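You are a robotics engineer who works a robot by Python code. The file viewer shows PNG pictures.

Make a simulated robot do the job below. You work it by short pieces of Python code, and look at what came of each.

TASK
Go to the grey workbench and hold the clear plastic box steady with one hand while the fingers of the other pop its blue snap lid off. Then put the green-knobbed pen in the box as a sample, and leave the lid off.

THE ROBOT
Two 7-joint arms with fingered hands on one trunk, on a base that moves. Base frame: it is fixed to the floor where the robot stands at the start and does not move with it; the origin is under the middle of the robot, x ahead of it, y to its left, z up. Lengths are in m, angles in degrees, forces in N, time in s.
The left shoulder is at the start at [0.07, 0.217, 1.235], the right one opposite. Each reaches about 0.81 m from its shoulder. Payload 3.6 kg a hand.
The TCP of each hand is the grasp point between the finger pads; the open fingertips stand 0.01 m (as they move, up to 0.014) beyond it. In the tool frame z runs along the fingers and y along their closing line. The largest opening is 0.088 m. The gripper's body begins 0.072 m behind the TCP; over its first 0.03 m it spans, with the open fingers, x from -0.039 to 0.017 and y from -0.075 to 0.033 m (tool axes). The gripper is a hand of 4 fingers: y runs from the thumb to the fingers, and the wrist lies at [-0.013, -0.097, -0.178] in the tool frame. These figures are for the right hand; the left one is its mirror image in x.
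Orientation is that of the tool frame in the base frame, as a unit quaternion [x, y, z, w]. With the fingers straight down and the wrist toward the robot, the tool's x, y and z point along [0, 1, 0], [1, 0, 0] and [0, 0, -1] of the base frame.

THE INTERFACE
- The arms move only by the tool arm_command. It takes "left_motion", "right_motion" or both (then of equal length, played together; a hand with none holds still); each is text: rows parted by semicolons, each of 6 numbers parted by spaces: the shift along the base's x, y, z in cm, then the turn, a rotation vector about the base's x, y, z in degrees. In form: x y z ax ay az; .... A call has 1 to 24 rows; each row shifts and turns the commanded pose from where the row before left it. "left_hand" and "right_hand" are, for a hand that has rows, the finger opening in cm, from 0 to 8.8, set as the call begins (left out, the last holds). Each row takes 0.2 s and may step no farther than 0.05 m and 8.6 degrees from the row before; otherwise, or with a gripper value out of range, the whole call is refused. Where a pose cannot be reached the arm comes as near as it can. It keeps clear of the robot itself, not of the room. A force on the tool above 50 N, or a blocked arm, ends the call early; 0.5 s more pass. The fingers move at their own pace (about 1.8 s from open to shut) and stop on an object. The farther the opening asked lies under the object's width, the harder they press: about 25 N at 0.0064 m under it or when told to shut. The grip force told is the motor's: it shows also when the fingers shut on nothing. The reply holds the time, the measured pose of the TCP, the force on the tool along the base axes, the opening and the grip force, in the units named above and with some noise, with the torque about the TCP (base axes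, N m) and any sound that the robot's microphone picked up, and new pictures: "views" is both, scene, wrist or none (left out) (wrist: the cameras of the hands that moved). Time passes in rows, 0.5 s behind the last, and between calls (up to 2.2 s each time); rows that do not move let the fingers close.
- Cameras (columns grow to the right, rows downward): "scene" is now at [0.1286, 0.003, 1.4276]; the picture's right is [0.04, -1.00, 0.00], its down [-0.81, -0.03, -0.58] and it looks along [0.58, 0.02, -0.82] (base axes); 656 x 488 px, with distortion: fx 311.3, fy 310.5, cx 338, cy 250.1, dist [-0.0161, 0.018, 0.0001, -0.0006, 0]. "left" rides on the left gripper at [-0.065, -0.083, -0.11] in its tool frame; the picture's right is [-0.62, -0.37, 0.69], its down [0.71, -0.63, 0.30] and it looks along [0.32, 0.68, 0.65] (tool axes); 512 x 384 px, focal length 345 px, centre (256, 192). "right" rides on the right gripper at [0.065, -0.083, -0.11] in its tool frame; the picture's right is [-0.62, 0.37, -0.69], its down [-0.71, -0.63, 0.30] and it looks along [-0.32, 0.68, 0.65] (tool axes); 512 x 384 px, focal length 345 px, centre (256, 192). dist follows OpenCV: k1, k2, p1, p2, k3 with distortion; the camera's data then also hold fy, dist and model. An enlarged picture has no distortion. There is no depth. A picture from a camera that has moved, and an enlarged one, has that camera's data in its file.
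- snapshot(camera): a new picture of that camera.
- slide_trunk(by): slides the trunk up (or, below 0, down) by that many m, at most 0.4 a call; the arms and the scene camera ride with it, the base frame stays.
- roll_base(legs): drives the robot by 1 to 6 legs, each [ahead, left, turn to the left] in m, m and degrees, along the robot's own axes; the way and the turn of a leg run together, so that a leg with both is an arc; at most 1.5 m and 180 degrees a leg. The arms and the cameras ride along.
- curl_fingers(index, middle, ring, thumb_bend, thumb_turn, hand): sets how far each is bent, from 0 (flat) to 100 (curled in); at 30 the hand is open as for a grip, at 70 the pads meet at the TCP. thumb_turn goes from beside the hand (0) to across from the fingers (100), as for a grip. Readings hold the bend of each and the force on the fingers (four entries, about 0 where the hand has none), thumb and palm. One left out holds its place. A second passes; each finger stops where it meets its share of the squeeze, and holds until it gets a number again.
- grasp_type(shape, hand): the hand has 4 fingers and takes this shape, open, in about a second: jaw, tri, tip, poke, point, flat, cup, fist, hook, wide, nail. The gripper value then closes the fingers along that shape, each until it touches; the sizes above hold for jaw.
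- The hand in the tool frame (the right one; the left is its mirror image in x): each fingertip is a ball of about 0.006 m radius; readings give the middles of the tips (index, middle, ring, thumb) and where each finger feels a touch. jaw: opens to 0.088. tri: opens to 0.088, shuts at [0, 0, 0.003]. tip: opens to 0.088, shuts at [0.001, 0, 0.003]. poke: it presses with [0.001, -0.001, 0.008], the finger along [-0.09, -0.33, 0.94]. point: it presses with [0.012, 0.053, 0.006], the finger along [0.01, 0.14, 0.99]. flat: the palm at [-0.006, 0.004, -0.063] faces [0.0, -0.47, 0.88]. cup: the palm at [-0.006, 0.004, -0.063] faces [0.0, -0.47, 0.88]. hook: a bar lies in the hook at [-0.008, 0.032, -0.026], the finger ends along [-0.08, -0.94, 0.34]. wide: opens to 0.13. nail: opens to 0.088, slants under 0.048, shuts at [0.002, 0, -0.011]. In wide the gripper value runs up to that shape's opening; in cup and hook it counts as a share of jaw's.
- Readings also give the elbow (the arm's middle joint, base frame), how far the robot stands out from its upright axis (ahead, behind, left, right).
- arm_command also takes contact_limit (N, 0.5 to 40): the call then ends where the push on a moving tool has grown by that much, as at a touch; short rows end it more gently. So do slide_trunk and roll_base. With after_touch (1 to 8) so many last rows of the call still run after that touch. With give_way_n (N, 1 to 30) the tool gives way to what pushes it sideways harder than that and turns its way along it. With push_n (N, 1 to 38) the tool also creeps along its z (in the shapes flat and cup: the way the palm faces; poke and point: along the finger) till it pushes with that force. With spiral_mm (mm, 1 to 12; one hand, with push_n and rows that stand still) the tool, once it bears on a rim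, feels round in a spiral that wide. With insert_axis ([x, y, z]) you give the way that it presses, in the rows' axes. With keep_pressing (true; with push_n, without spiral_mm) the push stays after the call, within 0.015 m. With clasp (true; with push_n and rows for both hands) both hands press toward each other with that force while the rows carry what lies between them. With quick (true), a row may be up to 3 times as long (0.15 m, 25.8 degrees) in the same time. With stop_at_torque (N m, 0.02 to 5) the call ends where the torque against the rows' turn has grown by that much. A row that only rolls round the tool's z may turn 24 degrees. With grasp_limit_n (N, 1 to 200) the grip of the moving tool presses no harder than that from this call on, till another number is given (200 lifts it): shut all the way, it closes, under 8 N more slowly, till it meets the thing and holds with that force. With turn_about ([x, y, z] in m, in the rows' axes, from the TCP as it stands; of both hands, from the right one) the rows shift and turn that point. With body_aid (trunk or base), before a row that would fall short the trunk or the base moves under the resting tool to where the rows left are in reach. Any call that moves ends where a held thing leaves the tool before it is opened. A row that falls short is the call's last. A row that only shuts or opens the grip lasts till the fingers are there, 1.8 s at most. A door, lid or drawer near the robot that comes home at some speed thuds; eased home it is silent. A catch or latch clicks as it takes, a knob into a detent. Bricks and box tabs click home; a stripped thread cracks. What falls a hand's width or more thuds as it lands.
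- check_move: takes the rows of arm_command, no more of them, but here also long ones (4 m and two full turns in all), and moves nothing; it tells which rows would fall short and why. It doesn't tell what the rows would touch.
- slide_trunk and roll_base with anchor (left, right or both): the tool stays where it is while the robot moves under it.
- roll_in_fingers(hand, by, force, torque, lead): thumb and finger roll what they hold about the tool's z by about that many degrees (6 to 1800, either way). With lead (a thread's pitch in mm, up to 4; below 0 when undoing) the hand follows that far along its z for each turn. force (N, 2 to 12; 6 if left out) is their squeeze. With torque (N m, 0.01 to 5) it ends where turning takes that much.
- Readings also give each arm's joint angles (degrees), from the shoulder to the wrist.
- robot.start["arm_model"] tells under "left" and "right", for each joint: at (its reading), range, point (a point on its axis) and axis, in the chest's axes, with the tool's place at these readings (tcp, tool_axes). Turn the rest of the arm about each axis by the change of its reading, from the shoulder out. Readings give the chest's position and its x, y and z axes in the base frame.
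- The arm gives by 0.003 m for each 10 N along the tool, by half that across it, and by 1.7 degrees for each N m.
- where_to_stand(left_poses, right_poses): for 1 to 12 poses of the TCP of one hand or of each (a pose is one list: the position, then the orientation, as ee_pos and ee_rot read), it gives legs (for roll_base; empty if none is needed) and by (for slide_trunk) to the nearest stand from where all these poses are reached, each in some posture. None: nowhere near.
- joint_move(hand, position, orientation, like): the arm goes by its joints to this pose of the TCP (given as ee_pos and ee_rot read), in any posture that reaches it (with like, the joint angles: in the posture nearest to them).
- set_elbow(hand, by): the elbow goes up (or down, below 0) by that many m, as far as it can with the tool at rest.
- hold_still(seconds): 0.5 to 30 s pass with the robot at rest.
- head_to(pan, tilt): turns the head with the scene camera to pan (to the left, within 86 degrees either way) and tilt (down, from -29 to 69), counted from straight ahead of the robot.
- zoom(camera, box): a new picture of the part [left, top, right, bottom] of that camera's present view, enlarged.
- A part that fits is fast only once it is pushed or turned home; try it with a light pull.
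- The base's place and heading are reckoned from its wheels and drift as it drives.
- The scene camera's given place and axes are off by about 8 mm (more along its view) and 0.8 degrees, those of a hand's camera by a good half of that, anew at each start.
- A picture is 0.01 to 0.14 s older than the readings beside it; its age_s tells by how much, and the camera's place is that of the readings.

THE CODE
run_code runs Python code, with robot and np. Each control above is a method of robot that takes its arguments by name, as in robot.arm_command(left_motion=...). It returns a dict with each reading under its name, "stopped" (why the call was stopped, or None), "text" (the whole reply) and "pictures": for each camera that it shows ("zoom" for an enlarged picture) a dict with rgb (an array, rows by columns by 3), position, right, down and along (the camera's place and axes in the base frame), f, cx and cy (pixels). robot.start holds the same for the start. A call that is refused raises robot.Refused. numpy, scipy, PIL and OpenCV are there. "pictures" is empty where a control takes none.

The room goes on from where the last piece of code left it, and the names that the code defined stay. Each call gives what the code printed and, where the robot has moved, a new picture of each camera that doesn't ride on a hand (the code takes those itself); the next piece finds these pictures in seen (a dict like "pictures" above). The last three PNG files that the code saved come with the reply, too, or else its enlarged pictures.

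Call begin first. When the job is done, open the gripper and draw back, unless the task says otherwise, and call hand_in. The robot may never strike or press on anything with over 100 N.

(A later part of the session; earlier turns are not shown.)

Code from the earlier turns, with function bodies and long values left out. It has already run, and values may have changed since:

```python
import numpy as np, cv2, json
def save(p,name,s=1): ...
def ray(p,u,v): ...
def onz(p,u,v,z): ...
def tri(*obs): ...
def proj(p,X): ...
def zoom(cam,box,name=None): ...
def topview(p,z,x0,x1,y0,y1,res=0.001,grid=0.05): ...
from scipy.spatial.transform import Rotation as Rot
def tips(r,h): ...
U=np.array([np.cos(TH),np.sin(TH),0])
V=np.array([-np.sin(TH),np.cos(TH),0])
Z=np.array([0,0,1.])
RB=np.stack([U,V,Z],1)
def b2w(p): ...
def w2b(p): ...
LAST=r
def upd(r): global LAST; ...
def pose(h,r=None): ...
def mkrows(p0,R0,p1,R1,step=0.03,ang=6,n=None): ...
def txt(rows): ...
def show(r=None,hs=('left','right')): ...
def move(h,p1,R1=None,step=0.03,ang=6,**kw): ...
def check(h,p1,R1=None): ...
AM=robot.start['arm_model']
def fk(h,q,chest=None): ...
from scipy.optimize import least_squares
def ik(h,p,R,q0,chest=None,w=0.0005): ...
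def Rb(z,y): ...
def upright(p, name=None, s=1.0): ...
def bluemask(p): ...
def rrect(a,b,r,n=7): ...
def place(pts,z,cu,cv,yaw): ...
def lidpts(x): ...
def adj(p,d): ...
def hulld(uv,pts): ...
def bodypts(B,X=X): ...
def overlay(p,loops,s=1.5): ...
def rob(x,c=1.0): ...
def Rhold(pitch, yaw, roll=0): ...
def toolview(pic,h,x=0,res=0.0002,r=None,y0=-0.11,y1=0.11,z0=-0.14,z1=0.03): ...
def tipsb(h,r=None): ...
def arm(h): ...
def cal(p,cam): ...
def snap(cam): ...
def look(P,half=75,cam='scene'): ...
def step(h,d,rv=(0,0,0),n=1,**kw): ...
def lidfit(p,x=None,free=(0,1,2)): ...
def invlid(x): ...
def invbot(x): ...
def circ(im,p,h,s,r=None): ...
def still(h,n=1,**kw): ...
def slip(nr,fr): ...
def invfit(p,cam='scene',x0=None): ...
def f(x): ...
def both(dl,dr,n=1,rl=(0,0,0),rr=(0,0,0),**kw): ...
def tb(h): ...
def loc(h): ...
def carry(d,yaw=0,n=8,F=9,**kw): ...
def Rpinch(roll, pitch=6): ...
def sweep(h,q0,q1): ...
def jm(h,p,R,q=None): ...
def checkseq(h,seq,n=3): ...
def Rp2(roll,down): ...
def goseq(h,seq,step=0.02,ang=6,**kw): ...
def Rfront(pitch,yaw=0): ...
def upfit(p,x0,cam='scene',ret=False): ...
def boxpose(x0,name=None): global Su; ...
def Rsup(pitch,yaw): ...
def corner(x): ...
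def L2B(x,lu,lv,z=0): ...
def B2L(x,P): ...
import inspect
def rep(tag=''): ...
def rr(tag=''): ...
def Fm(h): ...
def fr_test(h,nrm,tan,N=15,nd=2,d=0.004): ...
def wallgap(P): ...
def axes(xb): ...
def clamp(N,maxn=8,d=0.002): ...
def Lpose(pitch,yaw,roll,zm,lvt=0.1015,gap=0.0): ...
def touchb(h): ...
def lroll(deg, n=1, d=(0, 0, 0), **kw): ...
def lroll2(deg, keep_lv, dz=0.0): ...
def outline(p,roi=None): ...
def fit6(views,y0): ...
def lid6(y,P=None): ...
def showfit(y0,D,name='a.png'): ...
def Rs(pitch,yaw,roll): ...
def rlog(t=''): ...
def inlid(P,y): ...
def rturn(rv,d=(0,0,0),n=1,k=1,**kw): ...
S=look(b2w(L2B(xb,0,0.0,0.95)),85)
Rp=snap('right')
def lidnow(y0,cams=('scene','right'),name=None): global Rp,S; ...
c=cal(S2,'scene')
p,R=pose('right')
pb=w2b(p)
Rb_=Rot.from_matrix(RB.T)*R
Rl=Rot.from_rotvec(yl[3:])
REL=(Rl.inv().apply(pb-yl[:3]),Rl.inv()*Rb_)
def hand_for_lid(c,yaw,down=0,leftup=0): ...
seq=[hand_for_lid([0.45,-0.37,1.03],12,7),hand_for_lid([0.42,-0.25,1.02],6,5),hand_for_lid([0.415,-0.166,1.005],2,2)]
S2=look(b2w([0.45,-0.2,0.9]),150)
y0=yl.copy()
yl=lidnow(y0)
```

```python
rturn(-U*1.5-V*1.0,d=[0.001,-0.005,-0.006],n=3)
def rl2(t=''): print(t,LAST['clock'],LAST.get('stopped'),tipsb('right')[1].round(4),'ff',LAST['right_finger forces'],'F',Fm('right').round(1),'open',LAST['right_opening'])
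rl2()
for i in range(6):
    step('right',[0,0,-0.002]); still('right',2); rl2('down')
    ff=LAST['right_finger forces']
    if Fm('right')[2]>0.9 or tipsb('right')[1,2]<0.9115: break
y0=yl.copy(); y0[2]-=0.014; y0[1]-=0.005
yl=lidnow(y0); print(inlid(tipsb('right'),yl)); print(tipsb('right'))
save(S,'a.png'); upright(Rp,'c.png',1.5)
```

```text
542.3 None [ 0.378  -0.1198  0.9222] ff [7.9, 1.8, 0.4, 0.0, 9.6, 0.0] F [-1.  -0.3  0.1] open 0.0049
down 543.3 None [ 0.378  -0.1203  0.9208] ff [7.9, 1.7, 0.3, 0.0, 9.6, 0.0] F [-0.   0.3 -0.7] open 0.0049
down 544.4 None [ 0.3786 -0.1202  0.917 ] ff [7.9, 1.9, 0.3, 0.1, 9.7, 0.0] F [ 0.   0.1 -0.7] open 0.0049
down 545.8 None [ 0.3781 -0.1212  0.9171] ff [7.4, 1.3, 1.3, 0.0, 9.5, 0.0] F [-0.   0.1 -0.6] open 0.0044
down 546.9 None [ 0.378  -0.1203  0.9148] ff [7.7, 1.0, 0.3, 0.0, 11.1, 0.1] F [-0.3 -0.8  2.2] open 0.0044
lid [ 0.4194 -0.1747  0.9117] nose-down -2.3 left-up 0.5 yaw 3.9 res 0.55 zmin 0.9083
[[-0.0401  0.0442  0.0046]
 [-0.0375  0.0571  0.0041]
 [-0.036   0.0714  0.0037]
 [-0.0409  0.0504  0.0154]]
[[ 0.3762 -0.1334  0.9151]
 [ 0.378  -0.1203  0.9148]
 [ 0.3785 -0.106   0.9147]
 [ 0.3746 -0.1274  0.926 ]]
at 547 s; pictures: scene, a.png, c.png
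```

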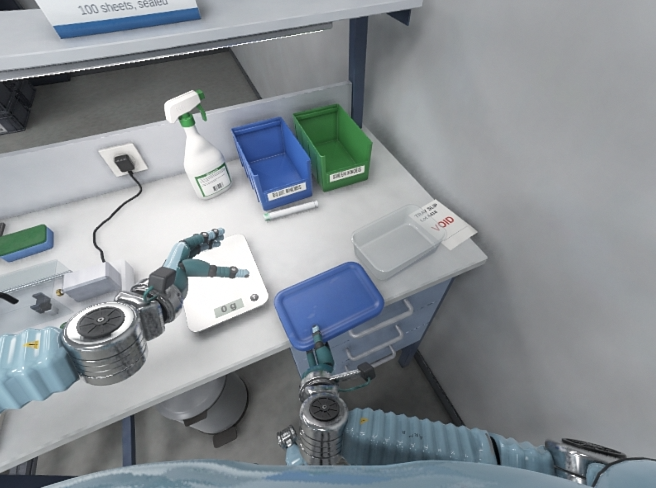

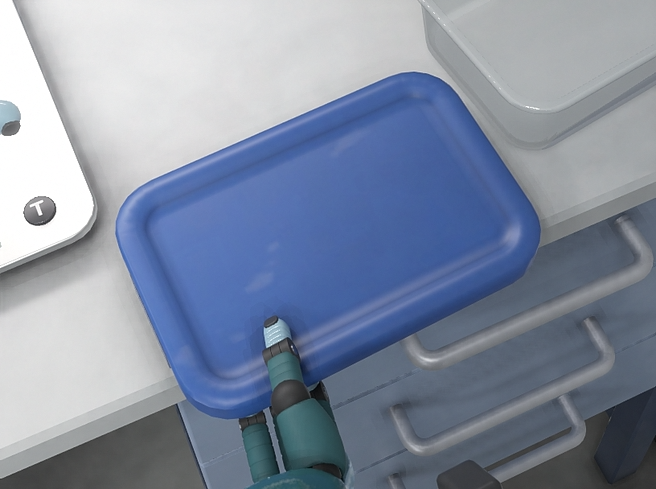

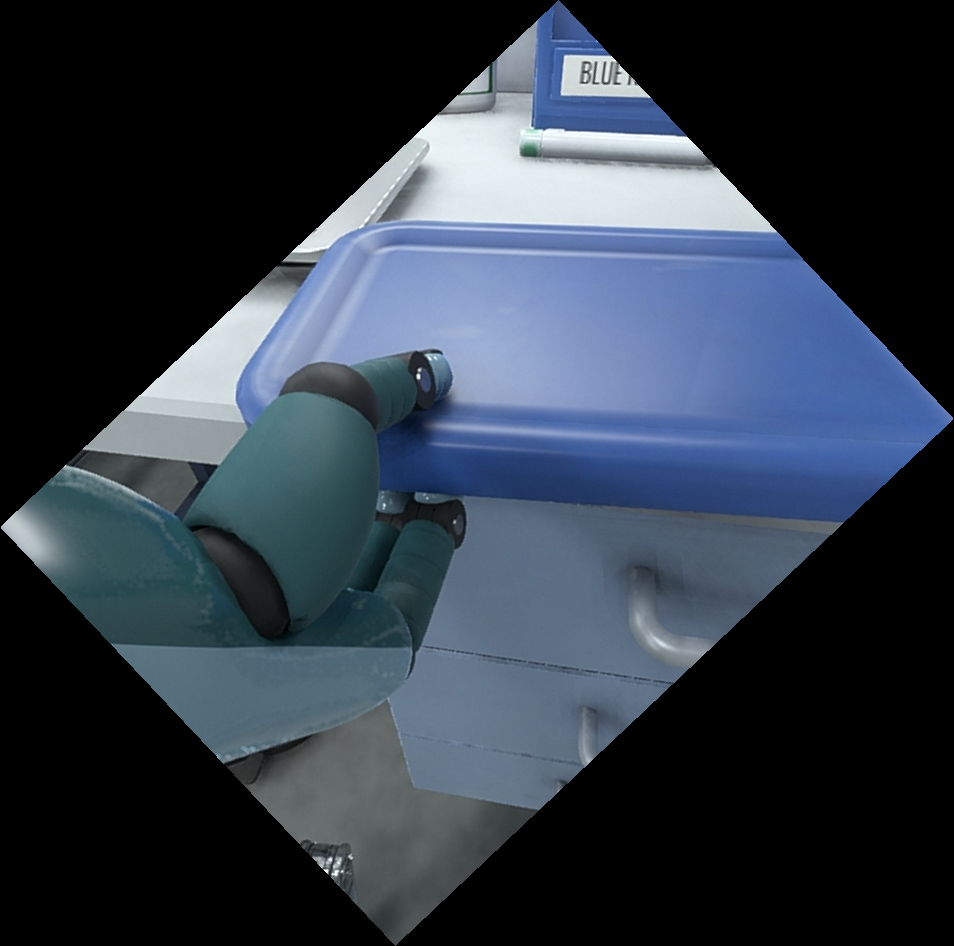

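```python
step('right',[0,0,0.001]); 
still('right',2,right_hand=1.4); rl2('open1')
step('right',[-0.008,0,0],n=3); rl2('back')
yl=lidnow(yl)
still('right',2,right_hand=4.6); still('right',2); rl2('open2')
yl=lidnow(yl); print(inlid(tipsb('right'),yl))
if inlid(tipsb('right'),yl)[:3,2].max()<-0.009:
    step('right',[-0.05,0,0],n=6); rl2('out')
    yl=lidnow(yl); print(inlid(tipsb('right'),yl))
save(S,'a.png'); upright(Rp,'c.png',1.5)
```

```text
open1 549.1 None [ 0.3785 -0.1197  0.9084] ff [0.1, 0.1, 0.0, 0.1, 0.0, 0.0] F [ 0.1 -0.2  0.4] open 0.0142
back 550.1 None [ 0.3702 -0.1182  0.9093] ff [0.1, 0.0, 0.1, 0.1, 0.0, 0.1] F [ 0.3 -0.6 -0.6] open 0.0134
lid [ 0.4194 -0.1745  0.9115] nose-down 0.2 left-up 0.4 yaw 3.9 res 0.5 zmin 0.9105
open2 551.9 None [ 0.3712 -0.1216  0.8947] ff [0.0, 0.0, 0.0, 0.0, 0.0, 0.1] F [-0.4  0.3  0.3] open 0.044
lid [ 0.4194 -0.1747  0.9116] nose-down 0.2 left-up 0.4 yaw 3.8 res 0.48 zmin 0.9107
[[-0.0486  0.0426 -0.0151]
 [-0.0444  0.0561 -0.0175]
 [-0.0449  0.0705 -0.0213]
 [-0.0473  0.0575  0.0411]]
out 553.6 None [ 0.3219 -0.122   0.8952] ff [0.1, 0.1, 0.1, 0.0, 0.0, 0.0] F [-0.5  0.  -0.6] open 0.044
lid [ 0.4192 -0.1744  0.9122] nose-down 0.4 left-up 0.1 yaw 3.7 res 0.5 zmin 0.9115
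[[-0.0977  0.045  -0.0154]
 [-0.0936  0.0585 -0.0178]
 [-0.0941  0.0729 -0.0216]
 [-0.0966  0.0597  0.0408]]
at 554 s; pictures: scene, a.png, c.png
```

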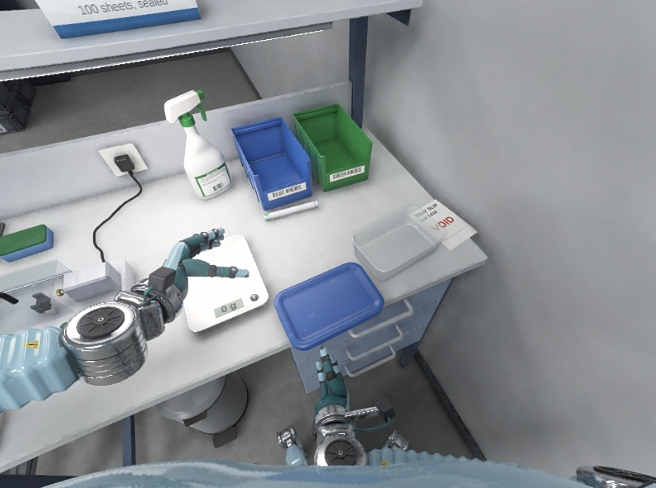

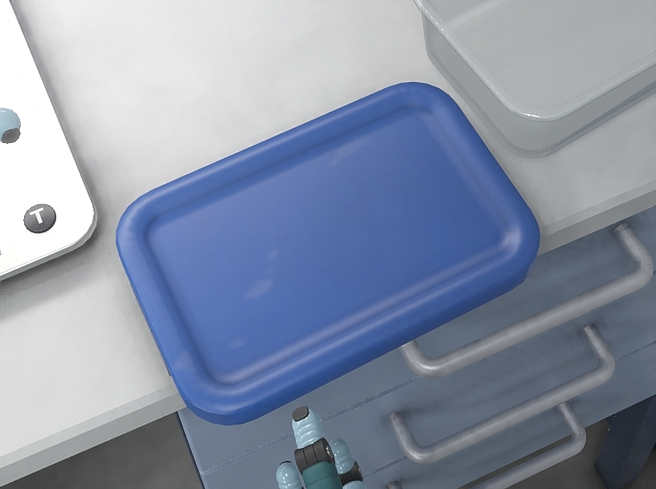

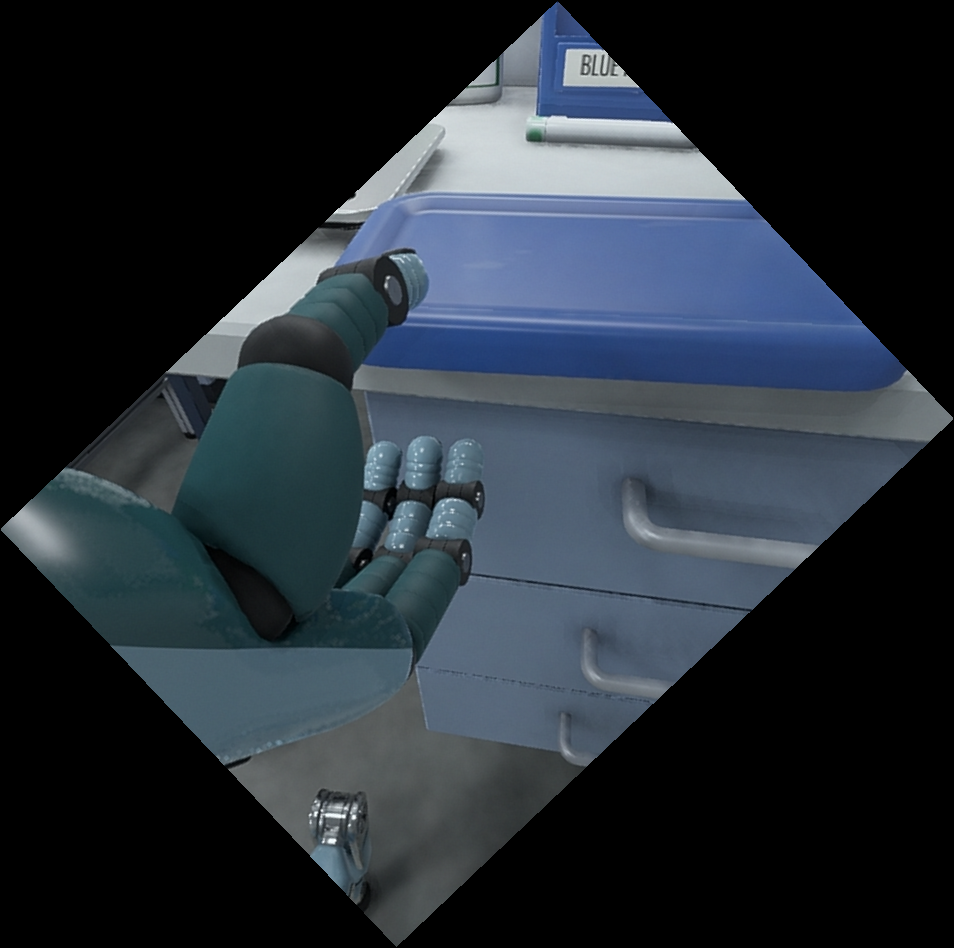

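```python
Rr=Rsup(6,-4.5)
T=w2b(Rr.apply(tips(LAST,'right')))
Pm=np.array([0.4192-0.070-0.007-0.012,-0.1745-0.0045,0.916])
PR=Pm-T[1]
print(PR+T, checkseq('right',[(PR-[0.008,0,0],Rr),(PR,Rr),(PR+[0.057,0,0],Rr)]))
goseq('right',[(PR-[0.008,0,0],Rr),(PR,Rr)],step=0.012,ang=4); rl2('ready')
print(inlid(tipsb('right'),yl))
step('right',[0.03,-0.002,0],n=10); rl2('push')
y0=yl.copy(); y0[0]+=0.018
yl=lidnow(y0); print(inlid(tipsb('right'),yl))
save(S,'a.png'); upright(Rp,'c.png',1.5)
```

```text
[[ 0.3279 -0.1932  0.9162]
 [ 0.3302 -0.179   0.916 ]
 [ 0.3276 -0.1644  0.9151]
 [ 0.3354 -0.1883  0.9737]] every row is in reach
right fingertips at the last pose, as now bent (base frame): [[0.431, -0.016, 0.916], [0.426, -0.002, 0.915], [0.418, 0.01, 0.915], [0.435, -0.009, 0.972]]
ready 555.5 None [ 0.3297 -0.1776  0.916 ] ff [0.1, 0.1, 0.0, 0.1, 0.1, 0.0] F [-0.8  0.2 -0.5] open 0.044
[[-0.0928 -0.0114  0.0034]
 [-0.0895  0.0026  0.0032]
 [-0.0911  0.0174  0.0023]
 [-0.0854 -0.0072  0.0609]]
push 557.8 None [ 0.3597 -0.1808  0.9169] ff [0.0, 0.1, 0.0, 0.1, 0.0, 0.0] F [-0.3  0.1 -0.5] open 0.044
lid [ 0.4348 -0.1735  0.9131] nose-down 0.3 left-up 0.3 yaw 4.2 res 0.68 zmin 0.9122
[[-0.0787 -0.0157  0.0036]
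 [-0.0754 -0.0018  0.0034]
 [-0.0769  0.013   0.0024]
 [-0.0713 -0.0113  0.0611]]
at 558 s; pictures: scene, a.png, c.png
```

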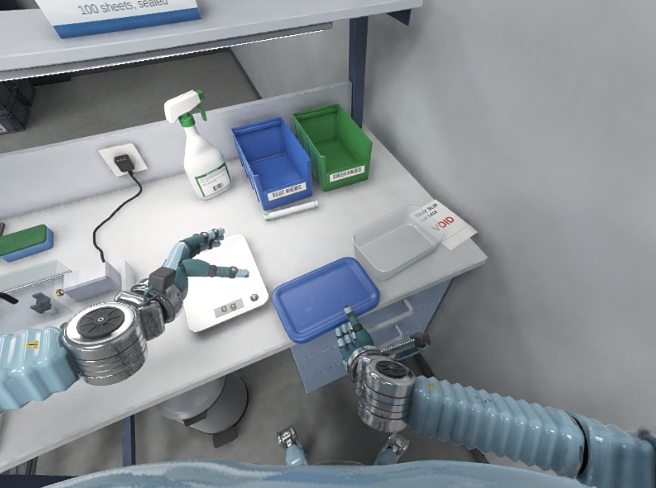

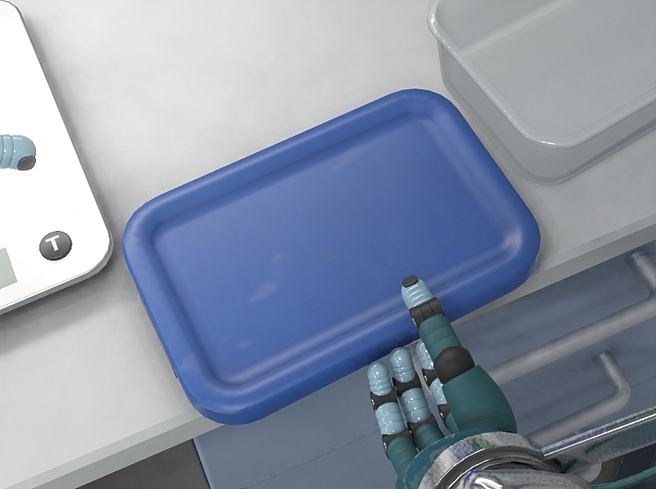

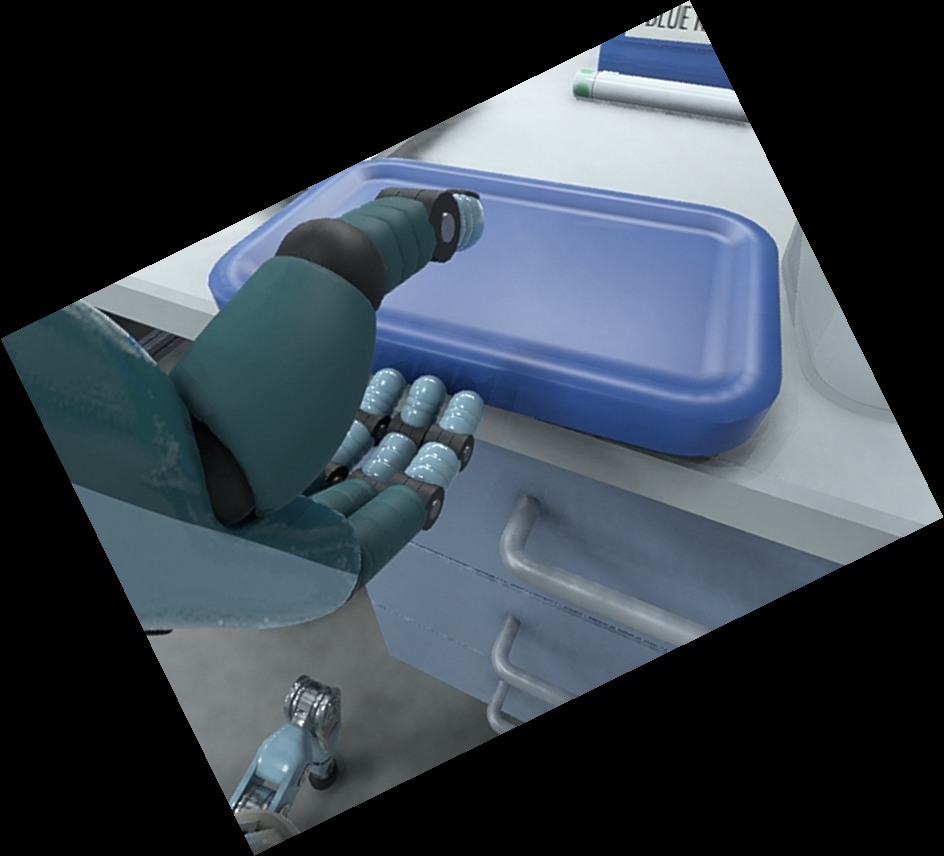

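```python
step('right',[0.014,-0.002,0.0],n=5); rl2('push')
y0=yl.copy(); y0[0]+=0.014; yl=lidnow(y0)
step('right',[0.012,-0.001,0.0],n=5); rl2('push')
step('right',[-0.03,0,0.002],n=4)
step('right',[-0.01,-0.06,0.07],n=6); rl2('away')
y0=yl.copy(); y0[0]+=0.012; yl=lidnow(y0,cams=('scene',))
save(S,'a.png')
S3=look(b2w([0.72,-0.2,0.91]),70); save(S3,'b.png'); show()
```

```text
push 559.2 None [ 0.3738 -0.1834  0.9159] ff [0.1, 0.3, 0.0, 0.1, 0.1, 0.0] F [ 0.5 -0.1  0.3] open 0.044
lid [ 0.4492 -0.1737  0.9137] nose-down 0.5 left-up 0.2 yaw 4.3 res 0.63 zmin 0.9127
push 560.5 None [ 0.385  -0.1839  0.9156] ff [0.1, 0.3, 0.0, 0.0, 0.0, 0.0] F [-0.9 -0.5 -0.5] open 0.044
away 563.4 None [ 0.3456 -0.2444  0.9877] ff [0.1, 0.0, 0.0, 0.0, 0.0, 0.0] F [-0.2 -0.5 -0.3] open 0.044
lid [ 0.4634 -0.1749  0.9072] nose-down -0.0 left-up -0.6 yaw 4.6 res 0.26 zmin 0.906
left tcp_b [ 0.4752 -0.0334  1.1054] F_b [-0.4  0.1  0.2] T_b [ 0.01 -0.    0.  ] open 0.0875 grip 0.0 ff [0.0, 0.0, 0.0, 0.1, 0.1, 0.0] bend [30.0, 30.0, 30.0, 30.0, 97.0]
    elbow_b [0.2929 0.412  1.2865] q [0.3, 88.9, -34.7, 143.9, -20.3, -41.6, 170.9]
right tcp_b [ 0.3443 -0.2533  1.0163] F_b [-0.2 -0.5 -0.3] T_b [-0.05  0.   -0.03] open 0.044 grip 0.1 ff [0.1, 0.0, 0.0, 0.0, 0.0, 0.0] bend [50.0, 49.0, 49.0, 50.0, 100.0]
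    elbow_b [-0.0507 -0.4577  1.1501] q [21.6, 57.0, -65.6, 138.5, 0.5, -64.2, -117.3]
    right joints allow a turn about the tool's z of [340.0, -100.0]
at 563 s; pictures: scene, a.png, b.png
```

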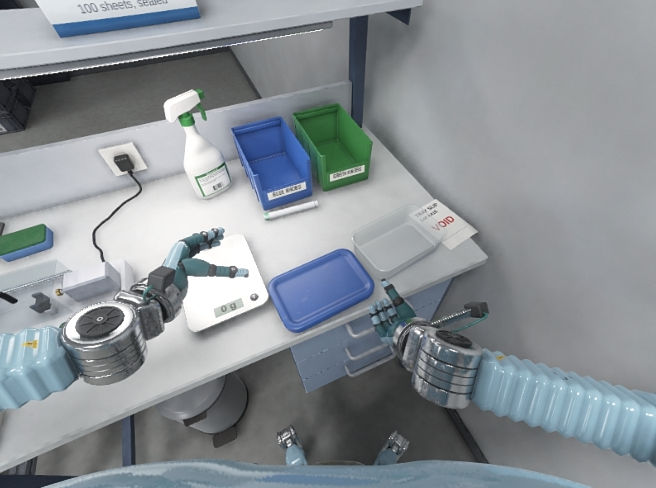

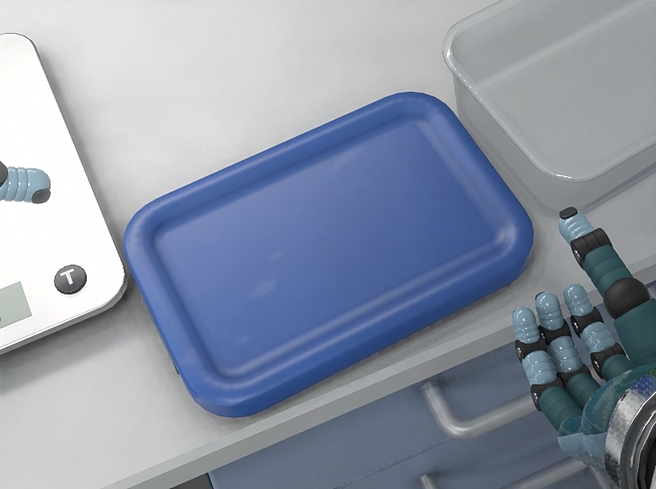

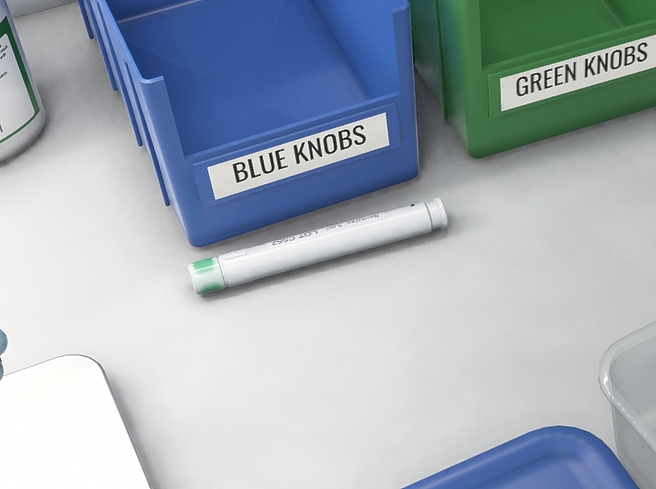

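```python
c=cal(S3,'scene')
def pb(uv,z,c=c): return w2b(onz(c,uv[0],uv[1],z))
A=pb((191,279),0.9115);B=pb((444,212),0.9115)
print('pen',A,B,np.linalg.norm(A-B))
print('width',pb((318,229),0.9115),pb((327,261),0.9115))
print('bin bottom',pb((196,247),0.903),pb((417,178),0.903))
for z in (0.94,0.95,0.96): print('bin lip',z,pb((190,157),z),pb((397,92),z))
for z in (0.98,1.0,1.02): print('bin side top',z,pb((150,82),z),pb((402,8),z))
M=(A+B)/2; print(M,b2w(M))
for h in ('left','right'):
  for tilt in (0,15,30):
    R=Rb([np.sin(np.radians(tilt)),0,-np.cos(np.radians(tilt))],[np.cos(np.radians(tilt)),0,np.sin(np.radians(tilt))])
    P=b2w([M[0],M[1],0.912]); Q=b2w([0.497,-0.38,0.925]); 
    w=robot.where_to_stand(**{h+'_poses':[list(P)+list(R.as_quat()),list(P+[0,0,0.1])+list(R.as_quat())]})
    print(h,tilt,w['text'][:200])
```

```text
pen [ 0.7258 -0.1202  0.9115] [ 0.7171 -0.2699  0.9115] 0.15001942896504386
width [ 0.7342 -0.1983  0.9115] [ 0.7075 -0.1944  0.9115]
bin bottom [ 0.7584 -0.1309  0.903 ] [ 0.7601 -0.2693  0.903 ]
bin lip 0.94 [ 0.7916 -0.1441  0.94  ] [ 0.7966 -0.2735  0.94  ]
bin lip 0.95 [ 0.7796 -0.1426  0.95  ] [ 0.7845 -0.2697  0.95  ]
bin lip 0.96 [ 0.7677 -0.1411  0.96  ] [ 0.7725 -0.2659  0.96  ]
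bin side top 0.98 [ 0.8144 -0.1353  0.98  ] [ 0.8196 -0.2889  0.98  ]
bin side top 1.0 [ 0.7877 -0.1325  1.    ] [ 0.7927 -0.2801  1.    ]
bin side top 1.02 [ 0.7611 -0.1296  1.02  ] [ 0.7659 -0.2713  1.02  ]
[ 0.7214 -0.1951  0.9115] [0.7372 0.123  0.9115]
left 0 legs: [[0.15, -0.075, 0.0]]
by: 0.0
left 15 legs: [[0.15, 0.0, 0.0]]
by: 0.0
left 30 legs: [[0.075, -0.075, 0.0]]
by: -0.1
right 0 legs: [[0.15, 0.075, 0.0], [0.0, 0.0, 15.0]]
by: 0.0
right 15 legs: [[0.15, 0.075, 0.0]]
by: -0.1
right 30 legs: [[0.15, 0.075, 0.0]]
by: -0.1
at 563 s; pictures: scene
```

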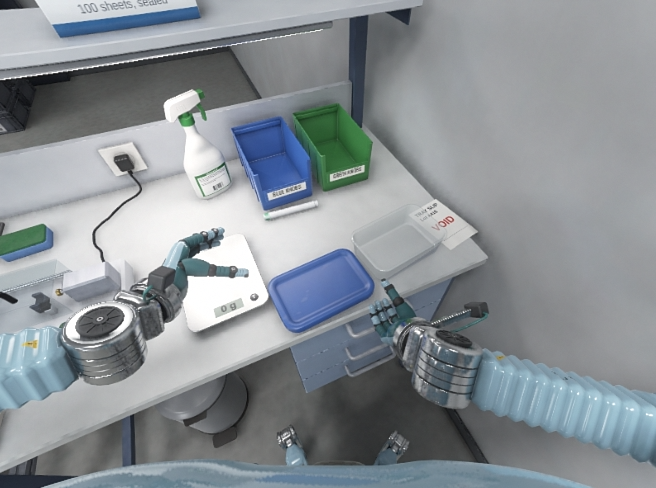

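```python
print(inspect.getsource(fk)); print([x['range'] for x in AM['left']] if isinstance(AM['left'],list) else AM['left']['range'])
def Rt(tilt,yaw):
    t=np.radians(tilt)
    return Rot.from_rotvec(Z*yaw,degrees=True)*Rb([np.sin(t),0,-np.cos(t)],[np.cos(t),0,np.sin(t)])
ch0=np.array(LAST['chest position'])
seeds=[[40,30,-40,60,0,-40,0],[50,20,-60,40,30,-30,30],[60,10,-20,30,-30,-30,-30],[50,20,-80,40,-10,30,140],[50,40,-10,50,60,-50,0]]
for du in (0,0.05,0.1):
  for dz in (0,-0.1,-0.2):
    out=[]
    for tilt,yaw in ((15,-3),(20,-8)):
        best=None
        for s in seeds:
            q,e=ik('left',b2w([0.7214,-0.195,0.91]),Rt(tilt,yaw),np.array(s,float),chest=ch0+b2w([du,0,dz]))
            if best is None or e<best[1]-1e-3: best=(q,e)
        out.append((round(best[1],3),best[0].round(0).tolist()))
    print(du,dz,out)
```

```text
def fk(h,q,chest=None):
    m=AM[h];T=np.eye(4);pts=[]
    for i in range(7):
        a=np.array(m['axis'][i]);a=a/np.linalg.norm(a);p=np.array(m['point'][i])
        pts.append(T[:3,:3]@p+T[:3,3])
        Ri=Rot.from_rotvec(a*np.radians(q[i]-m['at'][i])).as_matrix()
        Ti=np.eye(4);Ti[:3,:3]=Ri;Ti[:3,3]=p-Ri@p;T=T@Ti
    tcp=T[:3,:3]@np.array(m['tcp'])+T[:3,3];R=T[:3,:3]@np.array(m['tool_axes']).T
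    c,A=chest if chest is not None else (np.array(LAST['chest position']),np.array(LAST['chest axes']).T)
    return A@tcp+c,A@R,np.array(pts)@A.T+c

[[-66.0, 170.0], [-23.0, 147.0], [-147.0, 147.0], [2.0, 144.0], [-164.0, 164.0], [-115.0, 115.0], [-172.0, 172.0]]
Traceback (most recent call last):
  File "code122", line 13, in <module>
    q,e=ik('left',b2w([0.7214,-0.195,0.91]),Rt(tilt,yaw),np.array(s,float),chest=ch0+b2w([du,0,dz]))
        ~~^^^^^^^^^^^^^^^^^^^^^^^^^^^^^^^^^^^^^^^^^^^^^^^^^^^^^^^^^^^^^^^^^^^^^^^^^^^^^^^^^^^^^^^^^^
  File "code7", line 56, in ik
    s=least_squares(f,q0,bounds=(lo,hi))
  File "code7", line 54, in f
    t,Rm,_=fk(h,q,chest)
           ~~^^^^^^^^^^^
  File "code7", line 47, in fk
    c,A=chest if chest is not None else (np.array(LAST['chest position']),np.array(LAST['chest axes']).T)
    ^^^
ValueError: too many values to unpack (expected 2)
at 563 s; pictures: none, as the robot has not moved
```

```python
for du,dv in ((0,0),(0.05,0),(0.1,0),(0.08,-0.05)):
  for dz in (0,-0.1,-0.2):
    out=[]
    for tilt,yaw in ((15,-3),(20,-8)):
        best=None
        for s in seeds[:4]:
            q,e=ik('left',b2w([0.7214,-0.195,0.91]),Rt(tilt,yaw),np.array(s,float),chest=(ch0+b2w([du,dv,dz]),np.eye(3)))
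            if best is None or e<best[1]-1e-3: best=(q,e)
        out.append((round(float(best[1]),3),best[0].round(0).tolist()))
    print(du,dv,dz,out)
H=upd(robot.head_to(pan=0,tilt=69)); save(H['pictures']['scene'],'a.png')
```

```text
0 0 0 [(0.003, [61.0, -8.0, -52.0, 11.0, -11.0, -38.0, 75.0]), (0.0, [50.0, -2.0, -39.0, 31.0, -26.0, -39.0, 70.0])]
0 0 -0.1 [(0.0, [51.0, 0.0, -33.0, 50.0, -15.0, -61.0, 55.0]), (0.0, [46.0, 3.0, -32.0, 56.0, -18.0, -56.0, 52.0])]
0 0 -0.2 [(0.0, [57.0, 1.0, -30.0, 59.0, -11.0, -73.0, 47.0]), (0.0, [52.0, 4.0, -30.0, 66.0, -12.0, -68.0, 44.0])]
0.05 0 0 [(0.0, [40.0, -1.0, -36.0, 50.0, -24.0, -55.0, 66.0]), (0.0, [36.0, 1.0, -35.0, 55.0, -29.0, -50.0, 65.0])]
0.05 0 -0.1 [(0.0, [41.0, 2.0, -32.0, 67.0, -19.0, -69.0, 54.0]), (0.0, [37.0, 3.0, -32.0, 72.0, -21.0, -63.0, 52.0])]
0.05 0 -0.2 [(0.0, [48.0, 2.0, -30.0, 75.0, -14.0, -81.0, 47.0]), (0.0, [44.0, 4.0, -30.0, 80.0, -15.0, -75.0, 44.0])]
0.1 0 0 [(0.0, [31.0, 1.0, -36.0, 65.0, -28.0, -62.0, 65.0]), (0.0, [27.0, 3.0, -36.0, 69.0, -32.0, -56.0, 64.0])]
0.1 0 -0.1 [(0.0, [33.0, 2.0, -33.0, 80.0, -23.0, -76.0, 54.0]), (0.0, [30.0, 4.0, -33.0, 84.0, -25.0, -69.0, 52.0])]
0.1 0 -0.2 [(0.0, [41.0, 1.0, -31.0, 87.0, -18.0, -88.0, 47.0]), (0.0, [37.0, 3.0, -31.0, 91.0, -19.0, -82.0, 44.0])]
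0.08 -0.05 0 [(0.0, [26.0, 6.0, -31.0, 72.0, -25.0, -60.0, 59.0]), (0.0, [23.0, 7.0, -30.0, 75.0, -28.0, -53.0, 58.0])]
0.08 -0.05 -0.1 [(0.0, [30.0, 7.0, -28.0, 86.0, -19.0, -74.0, 50.0]), (0.0, [26.0, 9.0, -28.0, 90.0, -20.0, -67.0, 47.0])]
0.08 -0.05 -0.2 [(0.0, [38.0, 7.0, -27.0, 93.0, -14.0, -87.0, 43.0]), (0.0, [34.0, 9.0, -27.0, 97.0, -14.0, -80.0, 41.0])]
at 565 s; pictures: scene, a.png
```

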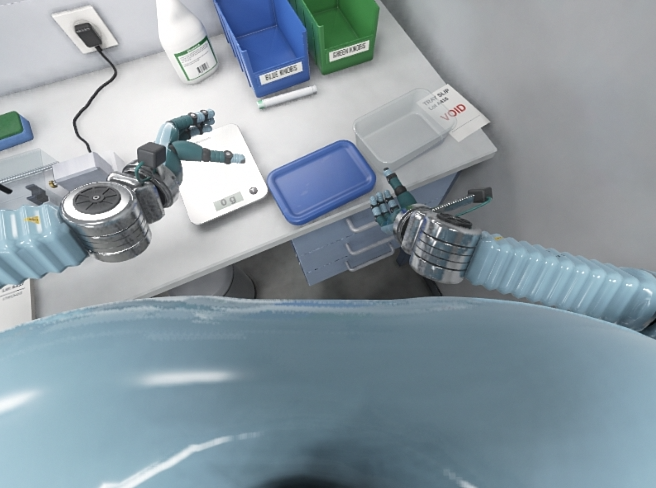

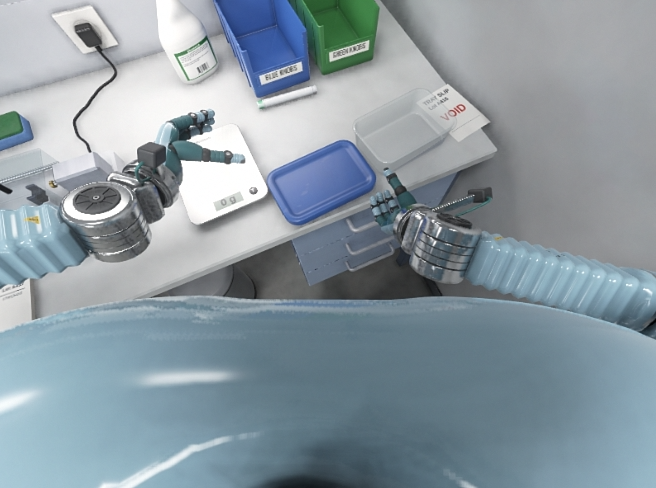

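```python
upd(robot.head_to(pan=0,tilt=52))
st=robot.start
for h in ('left','right'):
    print(h,st[h+'_ee_pos'],w2b(np.array(st[h+'_ee_pos'])),st[h+'_ee_rot'],st[h+'_joint angles'],w2b(np.array(st[h+'_elbow'])))
print(st['stands out'],LAST['stands out'])
Rr=pose('right')[1]
for P,R in [([0.30,-0.42,1.0],Rsup(15,5)),([0.27,-0.40,0.95],Rsup(25,10)),([0.24,-0.40,0.90],Rsup(35,15))]:
    print(P,str(checkseq('right',[(np.array(P),R)]))[:200])
    q,e=ik('right',b2w(P),R,np.array(LAST['right_joint angles'])); print(q.round(0),e,w2b(fk('right',q)[2][3]),w2b(fk('right',q)[2][5]))
ql=np.array(LAST['left_joint angles'])
for P in ([0.50,-0.05,1.08],[0.52,-0.02,1.10]):
    q,e=ik('left',b2w(P),Rt(15,-3),np.array([10,40,-30,110,-20,-70,50.])); print(q.round(0),e)
sweep('left',ql,q)
```

```text
left [0.4264, 0.1108, 1.2173] [ 0.4338 -0.0768  1.2173] [0.707, 0.708, 0.0, 0.0] [89.9, 48.3, -58.1, 127.8, 72.3, -106.1, 70.2] [0.4201 0.2569 1.2502]
right [0.5095, -0.2535, 1.2279] [ 0.3577 -0.4426  1.2279] [0.707, 0.707, -0.001, 0.0] [68.3, 55.9, -32.9, 112.1, -115.8, 103.2, -142.5] [ 0.033  -0.4982  1.195 ]
[0.573, 0.323, 0.481, 0.517] [0.498, 0.323, 0.56, 0.505]
[0.3, -0.42, 1.0] every row is in reach
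right fingertips at the last pose, as now bent (base frame): [[0.446, -0.263, 0.972], [0.439, -0.251, 0.972], [0.43, -0.24, 0.972], [0.457, -0.251, 1.027]]
[  26.   91.  -60.  129.   48.  -27. -151.] 1.3587129583778754e-06 [-0.1229 -0.4877  1.2965] [ 0.1527 -0.4203  1.1396]
[0.27, -0.4, 0.95] every row is in reach
right fingertips at the last pose, as now bent (base frame): [[0.408, -0.26, 0.924], [0.399, -0.249, 0.923], [0.389, -0.239, 0.924], [0.425, -0.242, 0.975]]
[  24.   88.  -64.  128.   52.  -34. -161.] 1.250813970069143e-06 [-0.117  -0.4886  1.2795] [ 0.1494 -0.4085  1.113 ]
[0.24, -0.4, 0.9] every row is in reach
right fingertips at the last pose, as now bent (base frame): [[0.378, -0.276, 0.875], [0.368, -0.265, 0.875], [0.357, -0.256, 0.876], [0.4, -0.251, 0.922]]
[  50.   84.  -93.  123.   55.  -39. -169.] 8.862247848555994e-06 [-0.102  -0.4921  1.2691] [ 0.1497 -0.4112  1.0814]
[ 12.  26. -30. 133. -14. -98.  52.] 1.6114725925964844e-07
[ 12.  30. -23. 135.  -6. -98.  50.] 1.6979326442167237e-07
0.0 tcp [ 0.48 -0.03  1.11] wr [0.35 0.11 1.17] elb [0.29 0.41 1.28]
0.12 tcp [ 0.5  -0.04  1.12] wr [0.35 0.1  1.17] elb [0.29 0.4  1.25]
0.25 tcp [ 0.52 -0.03  1.12] wr [0.36 0.08 1.18] elb [0.29 0.39 1.22]
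0.38 tcp [ 0.53 -0.03  1.13] wr [0.36 0.06 1.19] elb [0.29 0.38 1.19]
0.5 tcp [ 0.54 -0.03  1.12] wr [0.37 0.05 1.2 ] elb [0.29 0.36 1.16]
0.62 tcp [ 0.55 -0.02  1.12] wr [0.37 0.04 1.21] elb [0.29 0.34 1.13]
0.75 tcp [ 0.54 -0.02  1.11] wr [0.37 0.02 1.22] elb [0.29 0.31 1.11]
0.88 tcp [ 0.53 -0.02  1.11] wr [0.38 0.01 1.23] elb [0.28 0.28 1.09]
1.0 tcp [ 0.52 -0.02  1.1 ] wr [ 0.38 -0.    1.25] elb [0.28 0.25 1.07]
at 566 s; pictures: scene
```

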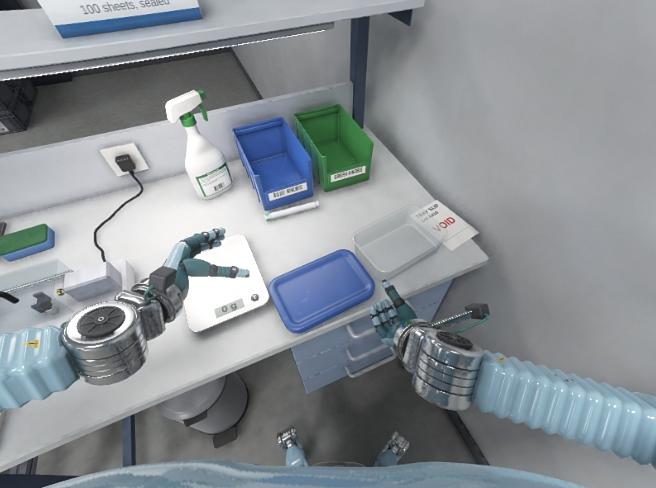

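```python
seqR=[(np.array([0.29,-0.31,1.0]),Rsup(15,5)),(np.array([0.26,-0.33,0.94]),Rsup(30,10))]
print(str(checkseq('right',seqR))[:150])
goseq('right',seqR,step=0.02,ang=5)
seqL=[(np.array([0.52,-0.06,1.12]),Rhold(30,15)),(np.array([0.57,-0.08,1.09]),Rt(15,-3))]
t=checkseq('left',seqL,n=6); print(t[:300])
if t.startswith('every'):
    goseq('left',seqL,step=0.02,ang=6)
show()
```

```text
every row is in reach
right fingertips at the last pose, as now bent (base frame): [[0.367, -0.202, 0.915], [0.359, -0.191, 0.914], [0.349, -0.181, 0.
every row is in reach
left fingertips at the last pose, as now bent (base frame): [[0.597, 0.179, 1.101], [0.593, 0.192, 1.1], [0.588, 0.205, 1.103], [0.506, 0.148, 1.076]]
left tcp_b [ 0.5678 -0.0801  1.089 ] F_b [ 0.8  0.6 -0.1] T_b [-0.02 -0.02  0.02] open 0.0875 grip 0.0 ff [0.1, 0.0, 0.0, 0.0, 0.1, 0.0] bend [30.0, 30.0, 30.0, 30.0, 97.0]
    elbow_b [0.3853 0.2562 1.1789] q [49.1, 44.2, -58.3, 117.1, 13.4, -92.9, 75.5]
right tcp_b [ 0.2593 -0.3306  0.9402] F_b [ 0.1 -0.2 -0.5] T_b [ 0.02 -0.01 -0.02] open 0.044 grip 0.0 ff [0.0, 0.0, 0.0, 0.0, 0.1, 0.0] bend [50.0, 49.0, 49.0, 50.0, 100.0]
    elbow_b [-0.1035 -0.4866  1.2423] q [24.4, 80.2, -66.6, 135.0, 39.3, -48.9, -148.3]
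    left joints allow a turn about the tool's z of [240.0, -30.0]
at 571 s; pictures: scene
```

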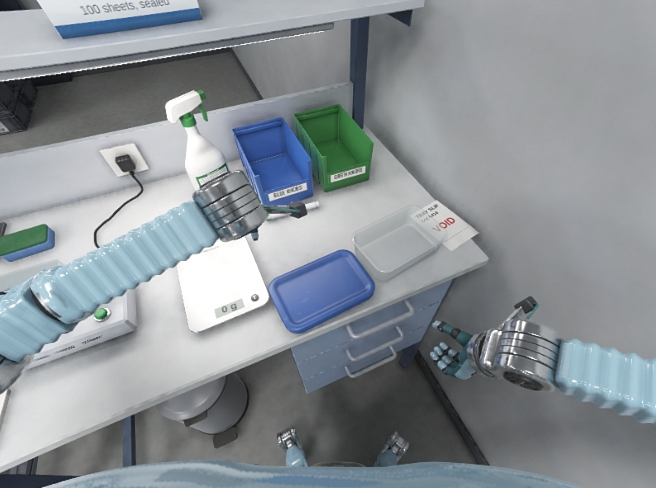

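```python
Sb=look(b2w([0.5,-0.38,0.94]),75); save(Sb,'a.png')
def lidflat(x0):
    Su=look(b2w([x0[0],x0[1],0.92]),90)
    pc=cal(Su,'scene'); c=outline(Su)
    f=lambda y:hulld(proj(pc,lid6(np.array([y[0],y[1],0.9115,0,0,y[2]]))),c)
    s=least_squares(f,x0,x_scale=0.01,loss='soft_l1');s=least_squares(f,s.x,x_scale=0.01,loss='cauchy')
    print('lid flat',s.x[:2],np.degrees(s.x[2]).round(1),np.median(np.abs(s.fun)).round(2)); return s.x
lid_before=lidflat(np.array([0.462,-0.175,0.08]))
r=upd(robot.roll_base(legs=[[0.05,0,-12]])); show(); print(LAST['robot x, y, heading'])
lid_after=lidflat(lid_before)
Sb2=look(b2w([0.5,-0.38,0.94]),75); save(Sb2,'b.png')
```

```text
lid flat [ 0.4612 -0.1743] 4.9 0.9
left tcp_b [ 0.5817 -0.2218  1.0905] F_b [-0.3  0.1 -0.5] T_b [-0.    0.01  0.  ] open 0.0875 grip 0.0 ff [0.0, 0.1, 0.0, 0.0, 0.1, 0.0] bend [30.0, 30.0, 30.0, 30.0, 97.0]
    elbow_b [0.4678 0.1457 1.1785] q [49.1, 44.2, -58.2, 117.1, 13.4, -92.8, 75.6]
right tcp_b [ 0.2275 -0.4021  0.9389] F_b [-0.5  0.1  0. ] T_b [-0.    0.01 -0.03] open 0.044 grip 0.0 ff [0.1, 0.0, 0.0, 0.0, 0.1, 0.1] bend [50.0, 49.0, 49.0, 50.0, 100.0]
    elbow_b [-0.1575 -0.4804  1.2437] q [24.5, 80.2, -66.6, 135.0, 39.4, -48.9, -148.3]
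[0.0478, -0.0004, -12.0]
lid flat [ 0.4603 -0.1741] 4.9 1.14
at 574 s; pictures: scene, a.png, b.png
```

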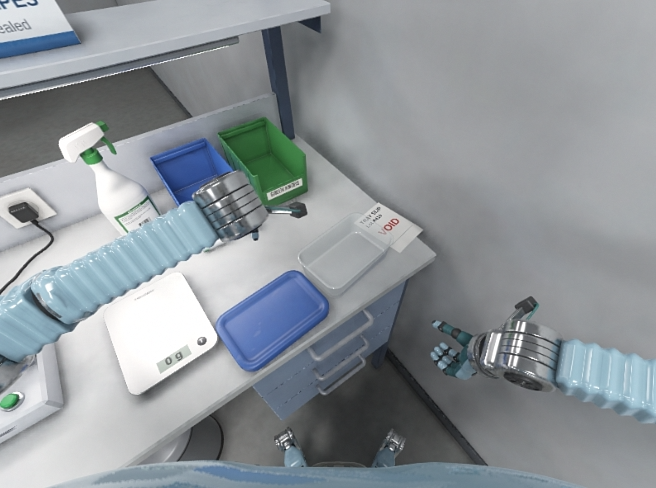

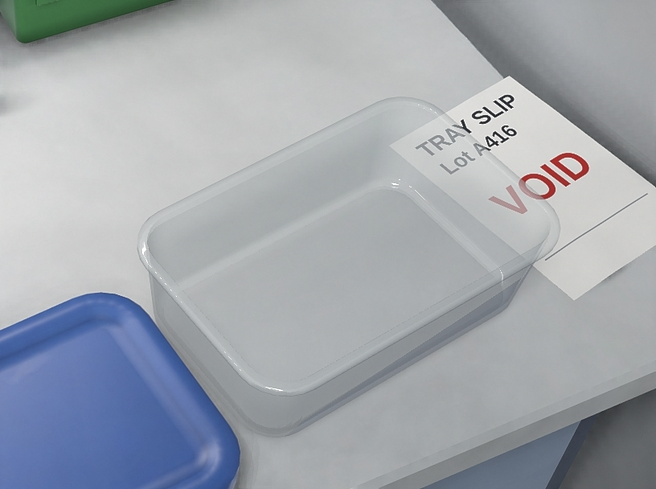

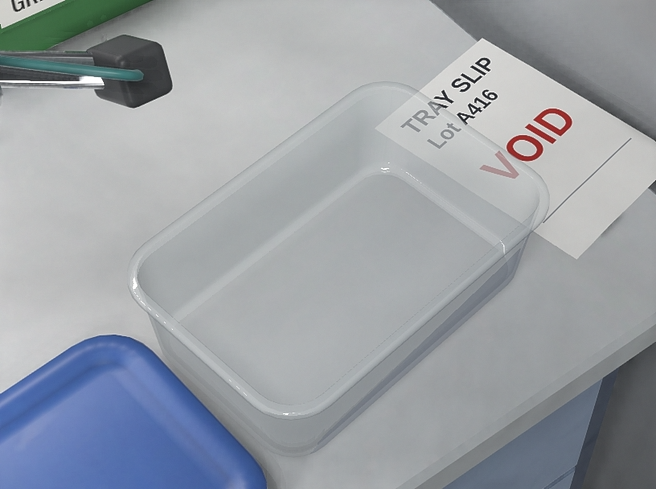

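```python
c=cal(Sb,'scene')
pts=np.array([(139,245),(146,222),(200,189),(290,141),(380,100),(403,96),(440,112),(500,163),(559,222),(545,256),(480,294),(390,345),(300,392),(275,395),(245,384),(190,323),(148,272)],float)
f=lambda y:hulld(proj(c,place(rrect(y[3],y[4],0.027),0.962,*y[:3])),pts)
s=least_squares(f,[0.497,-0.382,0.13,0.066,0.101],x_scale=0.01,loss='soft_l1'); print(s.x,np.degrees(s.x[2]),np.abs(s.fun).mean())
xb=s.x[:3].copy()
still('left',1,left_hand=3.0)
RP=Rt(17,-3.3)
PEN=np.array([0.7214,-0.195,0.9075])
zt=w2b(RP.apply([0,0,1]))
seq=[(PEN-zt*0.10+[-0.01,0,0],RP),(PEN-zt*0.05,RP),(PEN+[0,0,0.002],RP)]
print(checkseq('left',seq)[:300])
goseq('left',seq[:1],step=0.02); show(hs=('left',)); print(LAST['left_fingertips'])
Lp=snap('left'); save(Lp,'b.png'); S=look(b2w([0.7,-0.2,0.95]),80); save(S,'a.png')
```

```text
[ 0.4909 -0.3811  0.1524  0.0677  0.103 ] 8.729597268978234 1.3814810656911694
every row is in reach
left fingertips at the last pose, as now bent (base frame): [[0.758, 0.127, 0.913], [0.753, 0.14, 0.913], [0.747, 0.153, 0.916], [0.719, 0.117, 0.902]]
left tcp_b [ 0.6818 -0.1928  1.0029] F_b [-0.  -1.2  0. ] T_b [0.   0.01 0.02] open 0.0309 grip 0.1 ff [0.1, 0.1, 0.0, 0.0, 0.0, 0.1] bend [56.0, 57.0, 57.0, 55.0, 100.0]
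    elbow_b [0.4625 0.1423 1.1581] q [44.6, 41.7, -59.1, 95.2, 4.2, -79.9, 82.4]
    left joints allow a turn about the tool's z of [190.0, -130.0]
[[-0.005, 0.0212, 0.0032], [0.0086, 0.021, 0.0028], [0.0233, 0.0209, -0.0004], [-0.0001, -0.022, 0.0017]]
at 578 s; pictures: scene, b.png, a.png
```

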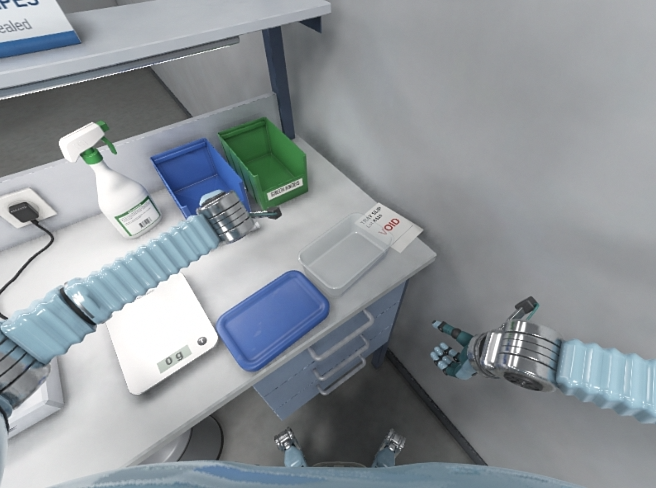

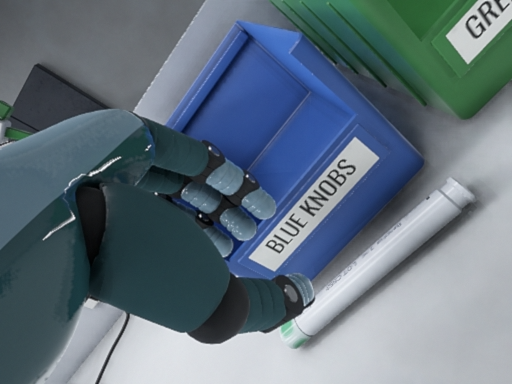

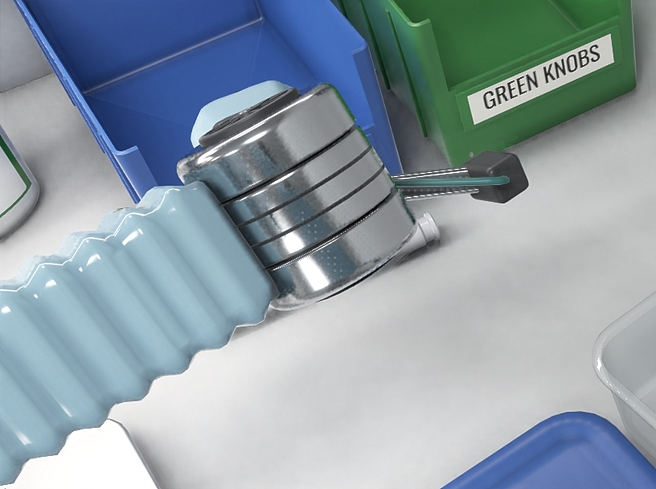

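```python
cl=cal(Lp,'left')
for nm,uv,uv3 in (('knob',(289,339),(191,279)),('tip',(464,187),(444,212))):
    print(nm,w2b(onz(cl,*uv,0.9075)),w2b(onz(cl,*uv,0.9115)))
    o1,d1=ray(cl,*uv); o2,d2=ray(cal(S3,'scene'),*uv3)
    t=np.linalg.lstsq(np.c_[d1,-d2],o2-o1,rcond=None)[0]; print('   tri',w2b(o1+d1*t[0]),w2b(o2+d2*t[1]))
print('bin bottom',w2b(onz(cl,423,163,0.899)),w2b(onz(cl,320,272,0.899)))
RP=Rt(20,-3.3); zt=w2b(RP.apply([0,0,1]))
goseq('left',[(np.array([0.7205,-0.197,0.916])-zt*0.035,RP)],step=0.012,contact_limit=4); show(hs=('left',)); print(tipsb('left'))
Lp=snap('left'); upright(Lp,'b.png',1.5); save(Lp,'c.png')
```

```text
knob [ 0.7266 -0.1149  0.9075] [ 0.723  -0.1179  0.9115]
   tri [ 0.7205 -0.1199  0.9142] [ 0.7218 -0.1198  0.9154]
tip [ 0.7181 -0.2685  0.9075] [ 0.7146 -0.268   0.9115]
   tri [ 0.7069 -0.2669  0.9205] [ 0.7075 -0.2666  0.921 ]
bin bottom [ 0.7646 -0.2676  0.899 ] [ 0.7609 -0.1571  0.899 ]
left tcp_b [ 0.7103 -0.1966  0.9501] F_b [ 1.  -0.5  0.1] T_b [ 0.04 -0.03 -0.02] open 0.0309 grip 0.0 ff [0.1, 0.0, 0.0, 0.0, 0.0, 0.0] bend [56.0, 57.0, 57.0, 55.0, 100.0]
    elbow_b [0.4547 0.1272 1.1434] q [43.7, 37.7, -62.2, 83.1, -1.5, -70.5, 86.8]
    left joints allow a turn about the tool's z of [70.0, -90.0]
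[[ 0.731  -0.2028  0.9542]
 [ 0.7315 -0.1892  0.9544]
 [ 0.7312 -0.1745  0.9573]
 [ 0.6902 -0.1956  0.9412]]
at 581 s; pictures: scene, b.png, c.png
```

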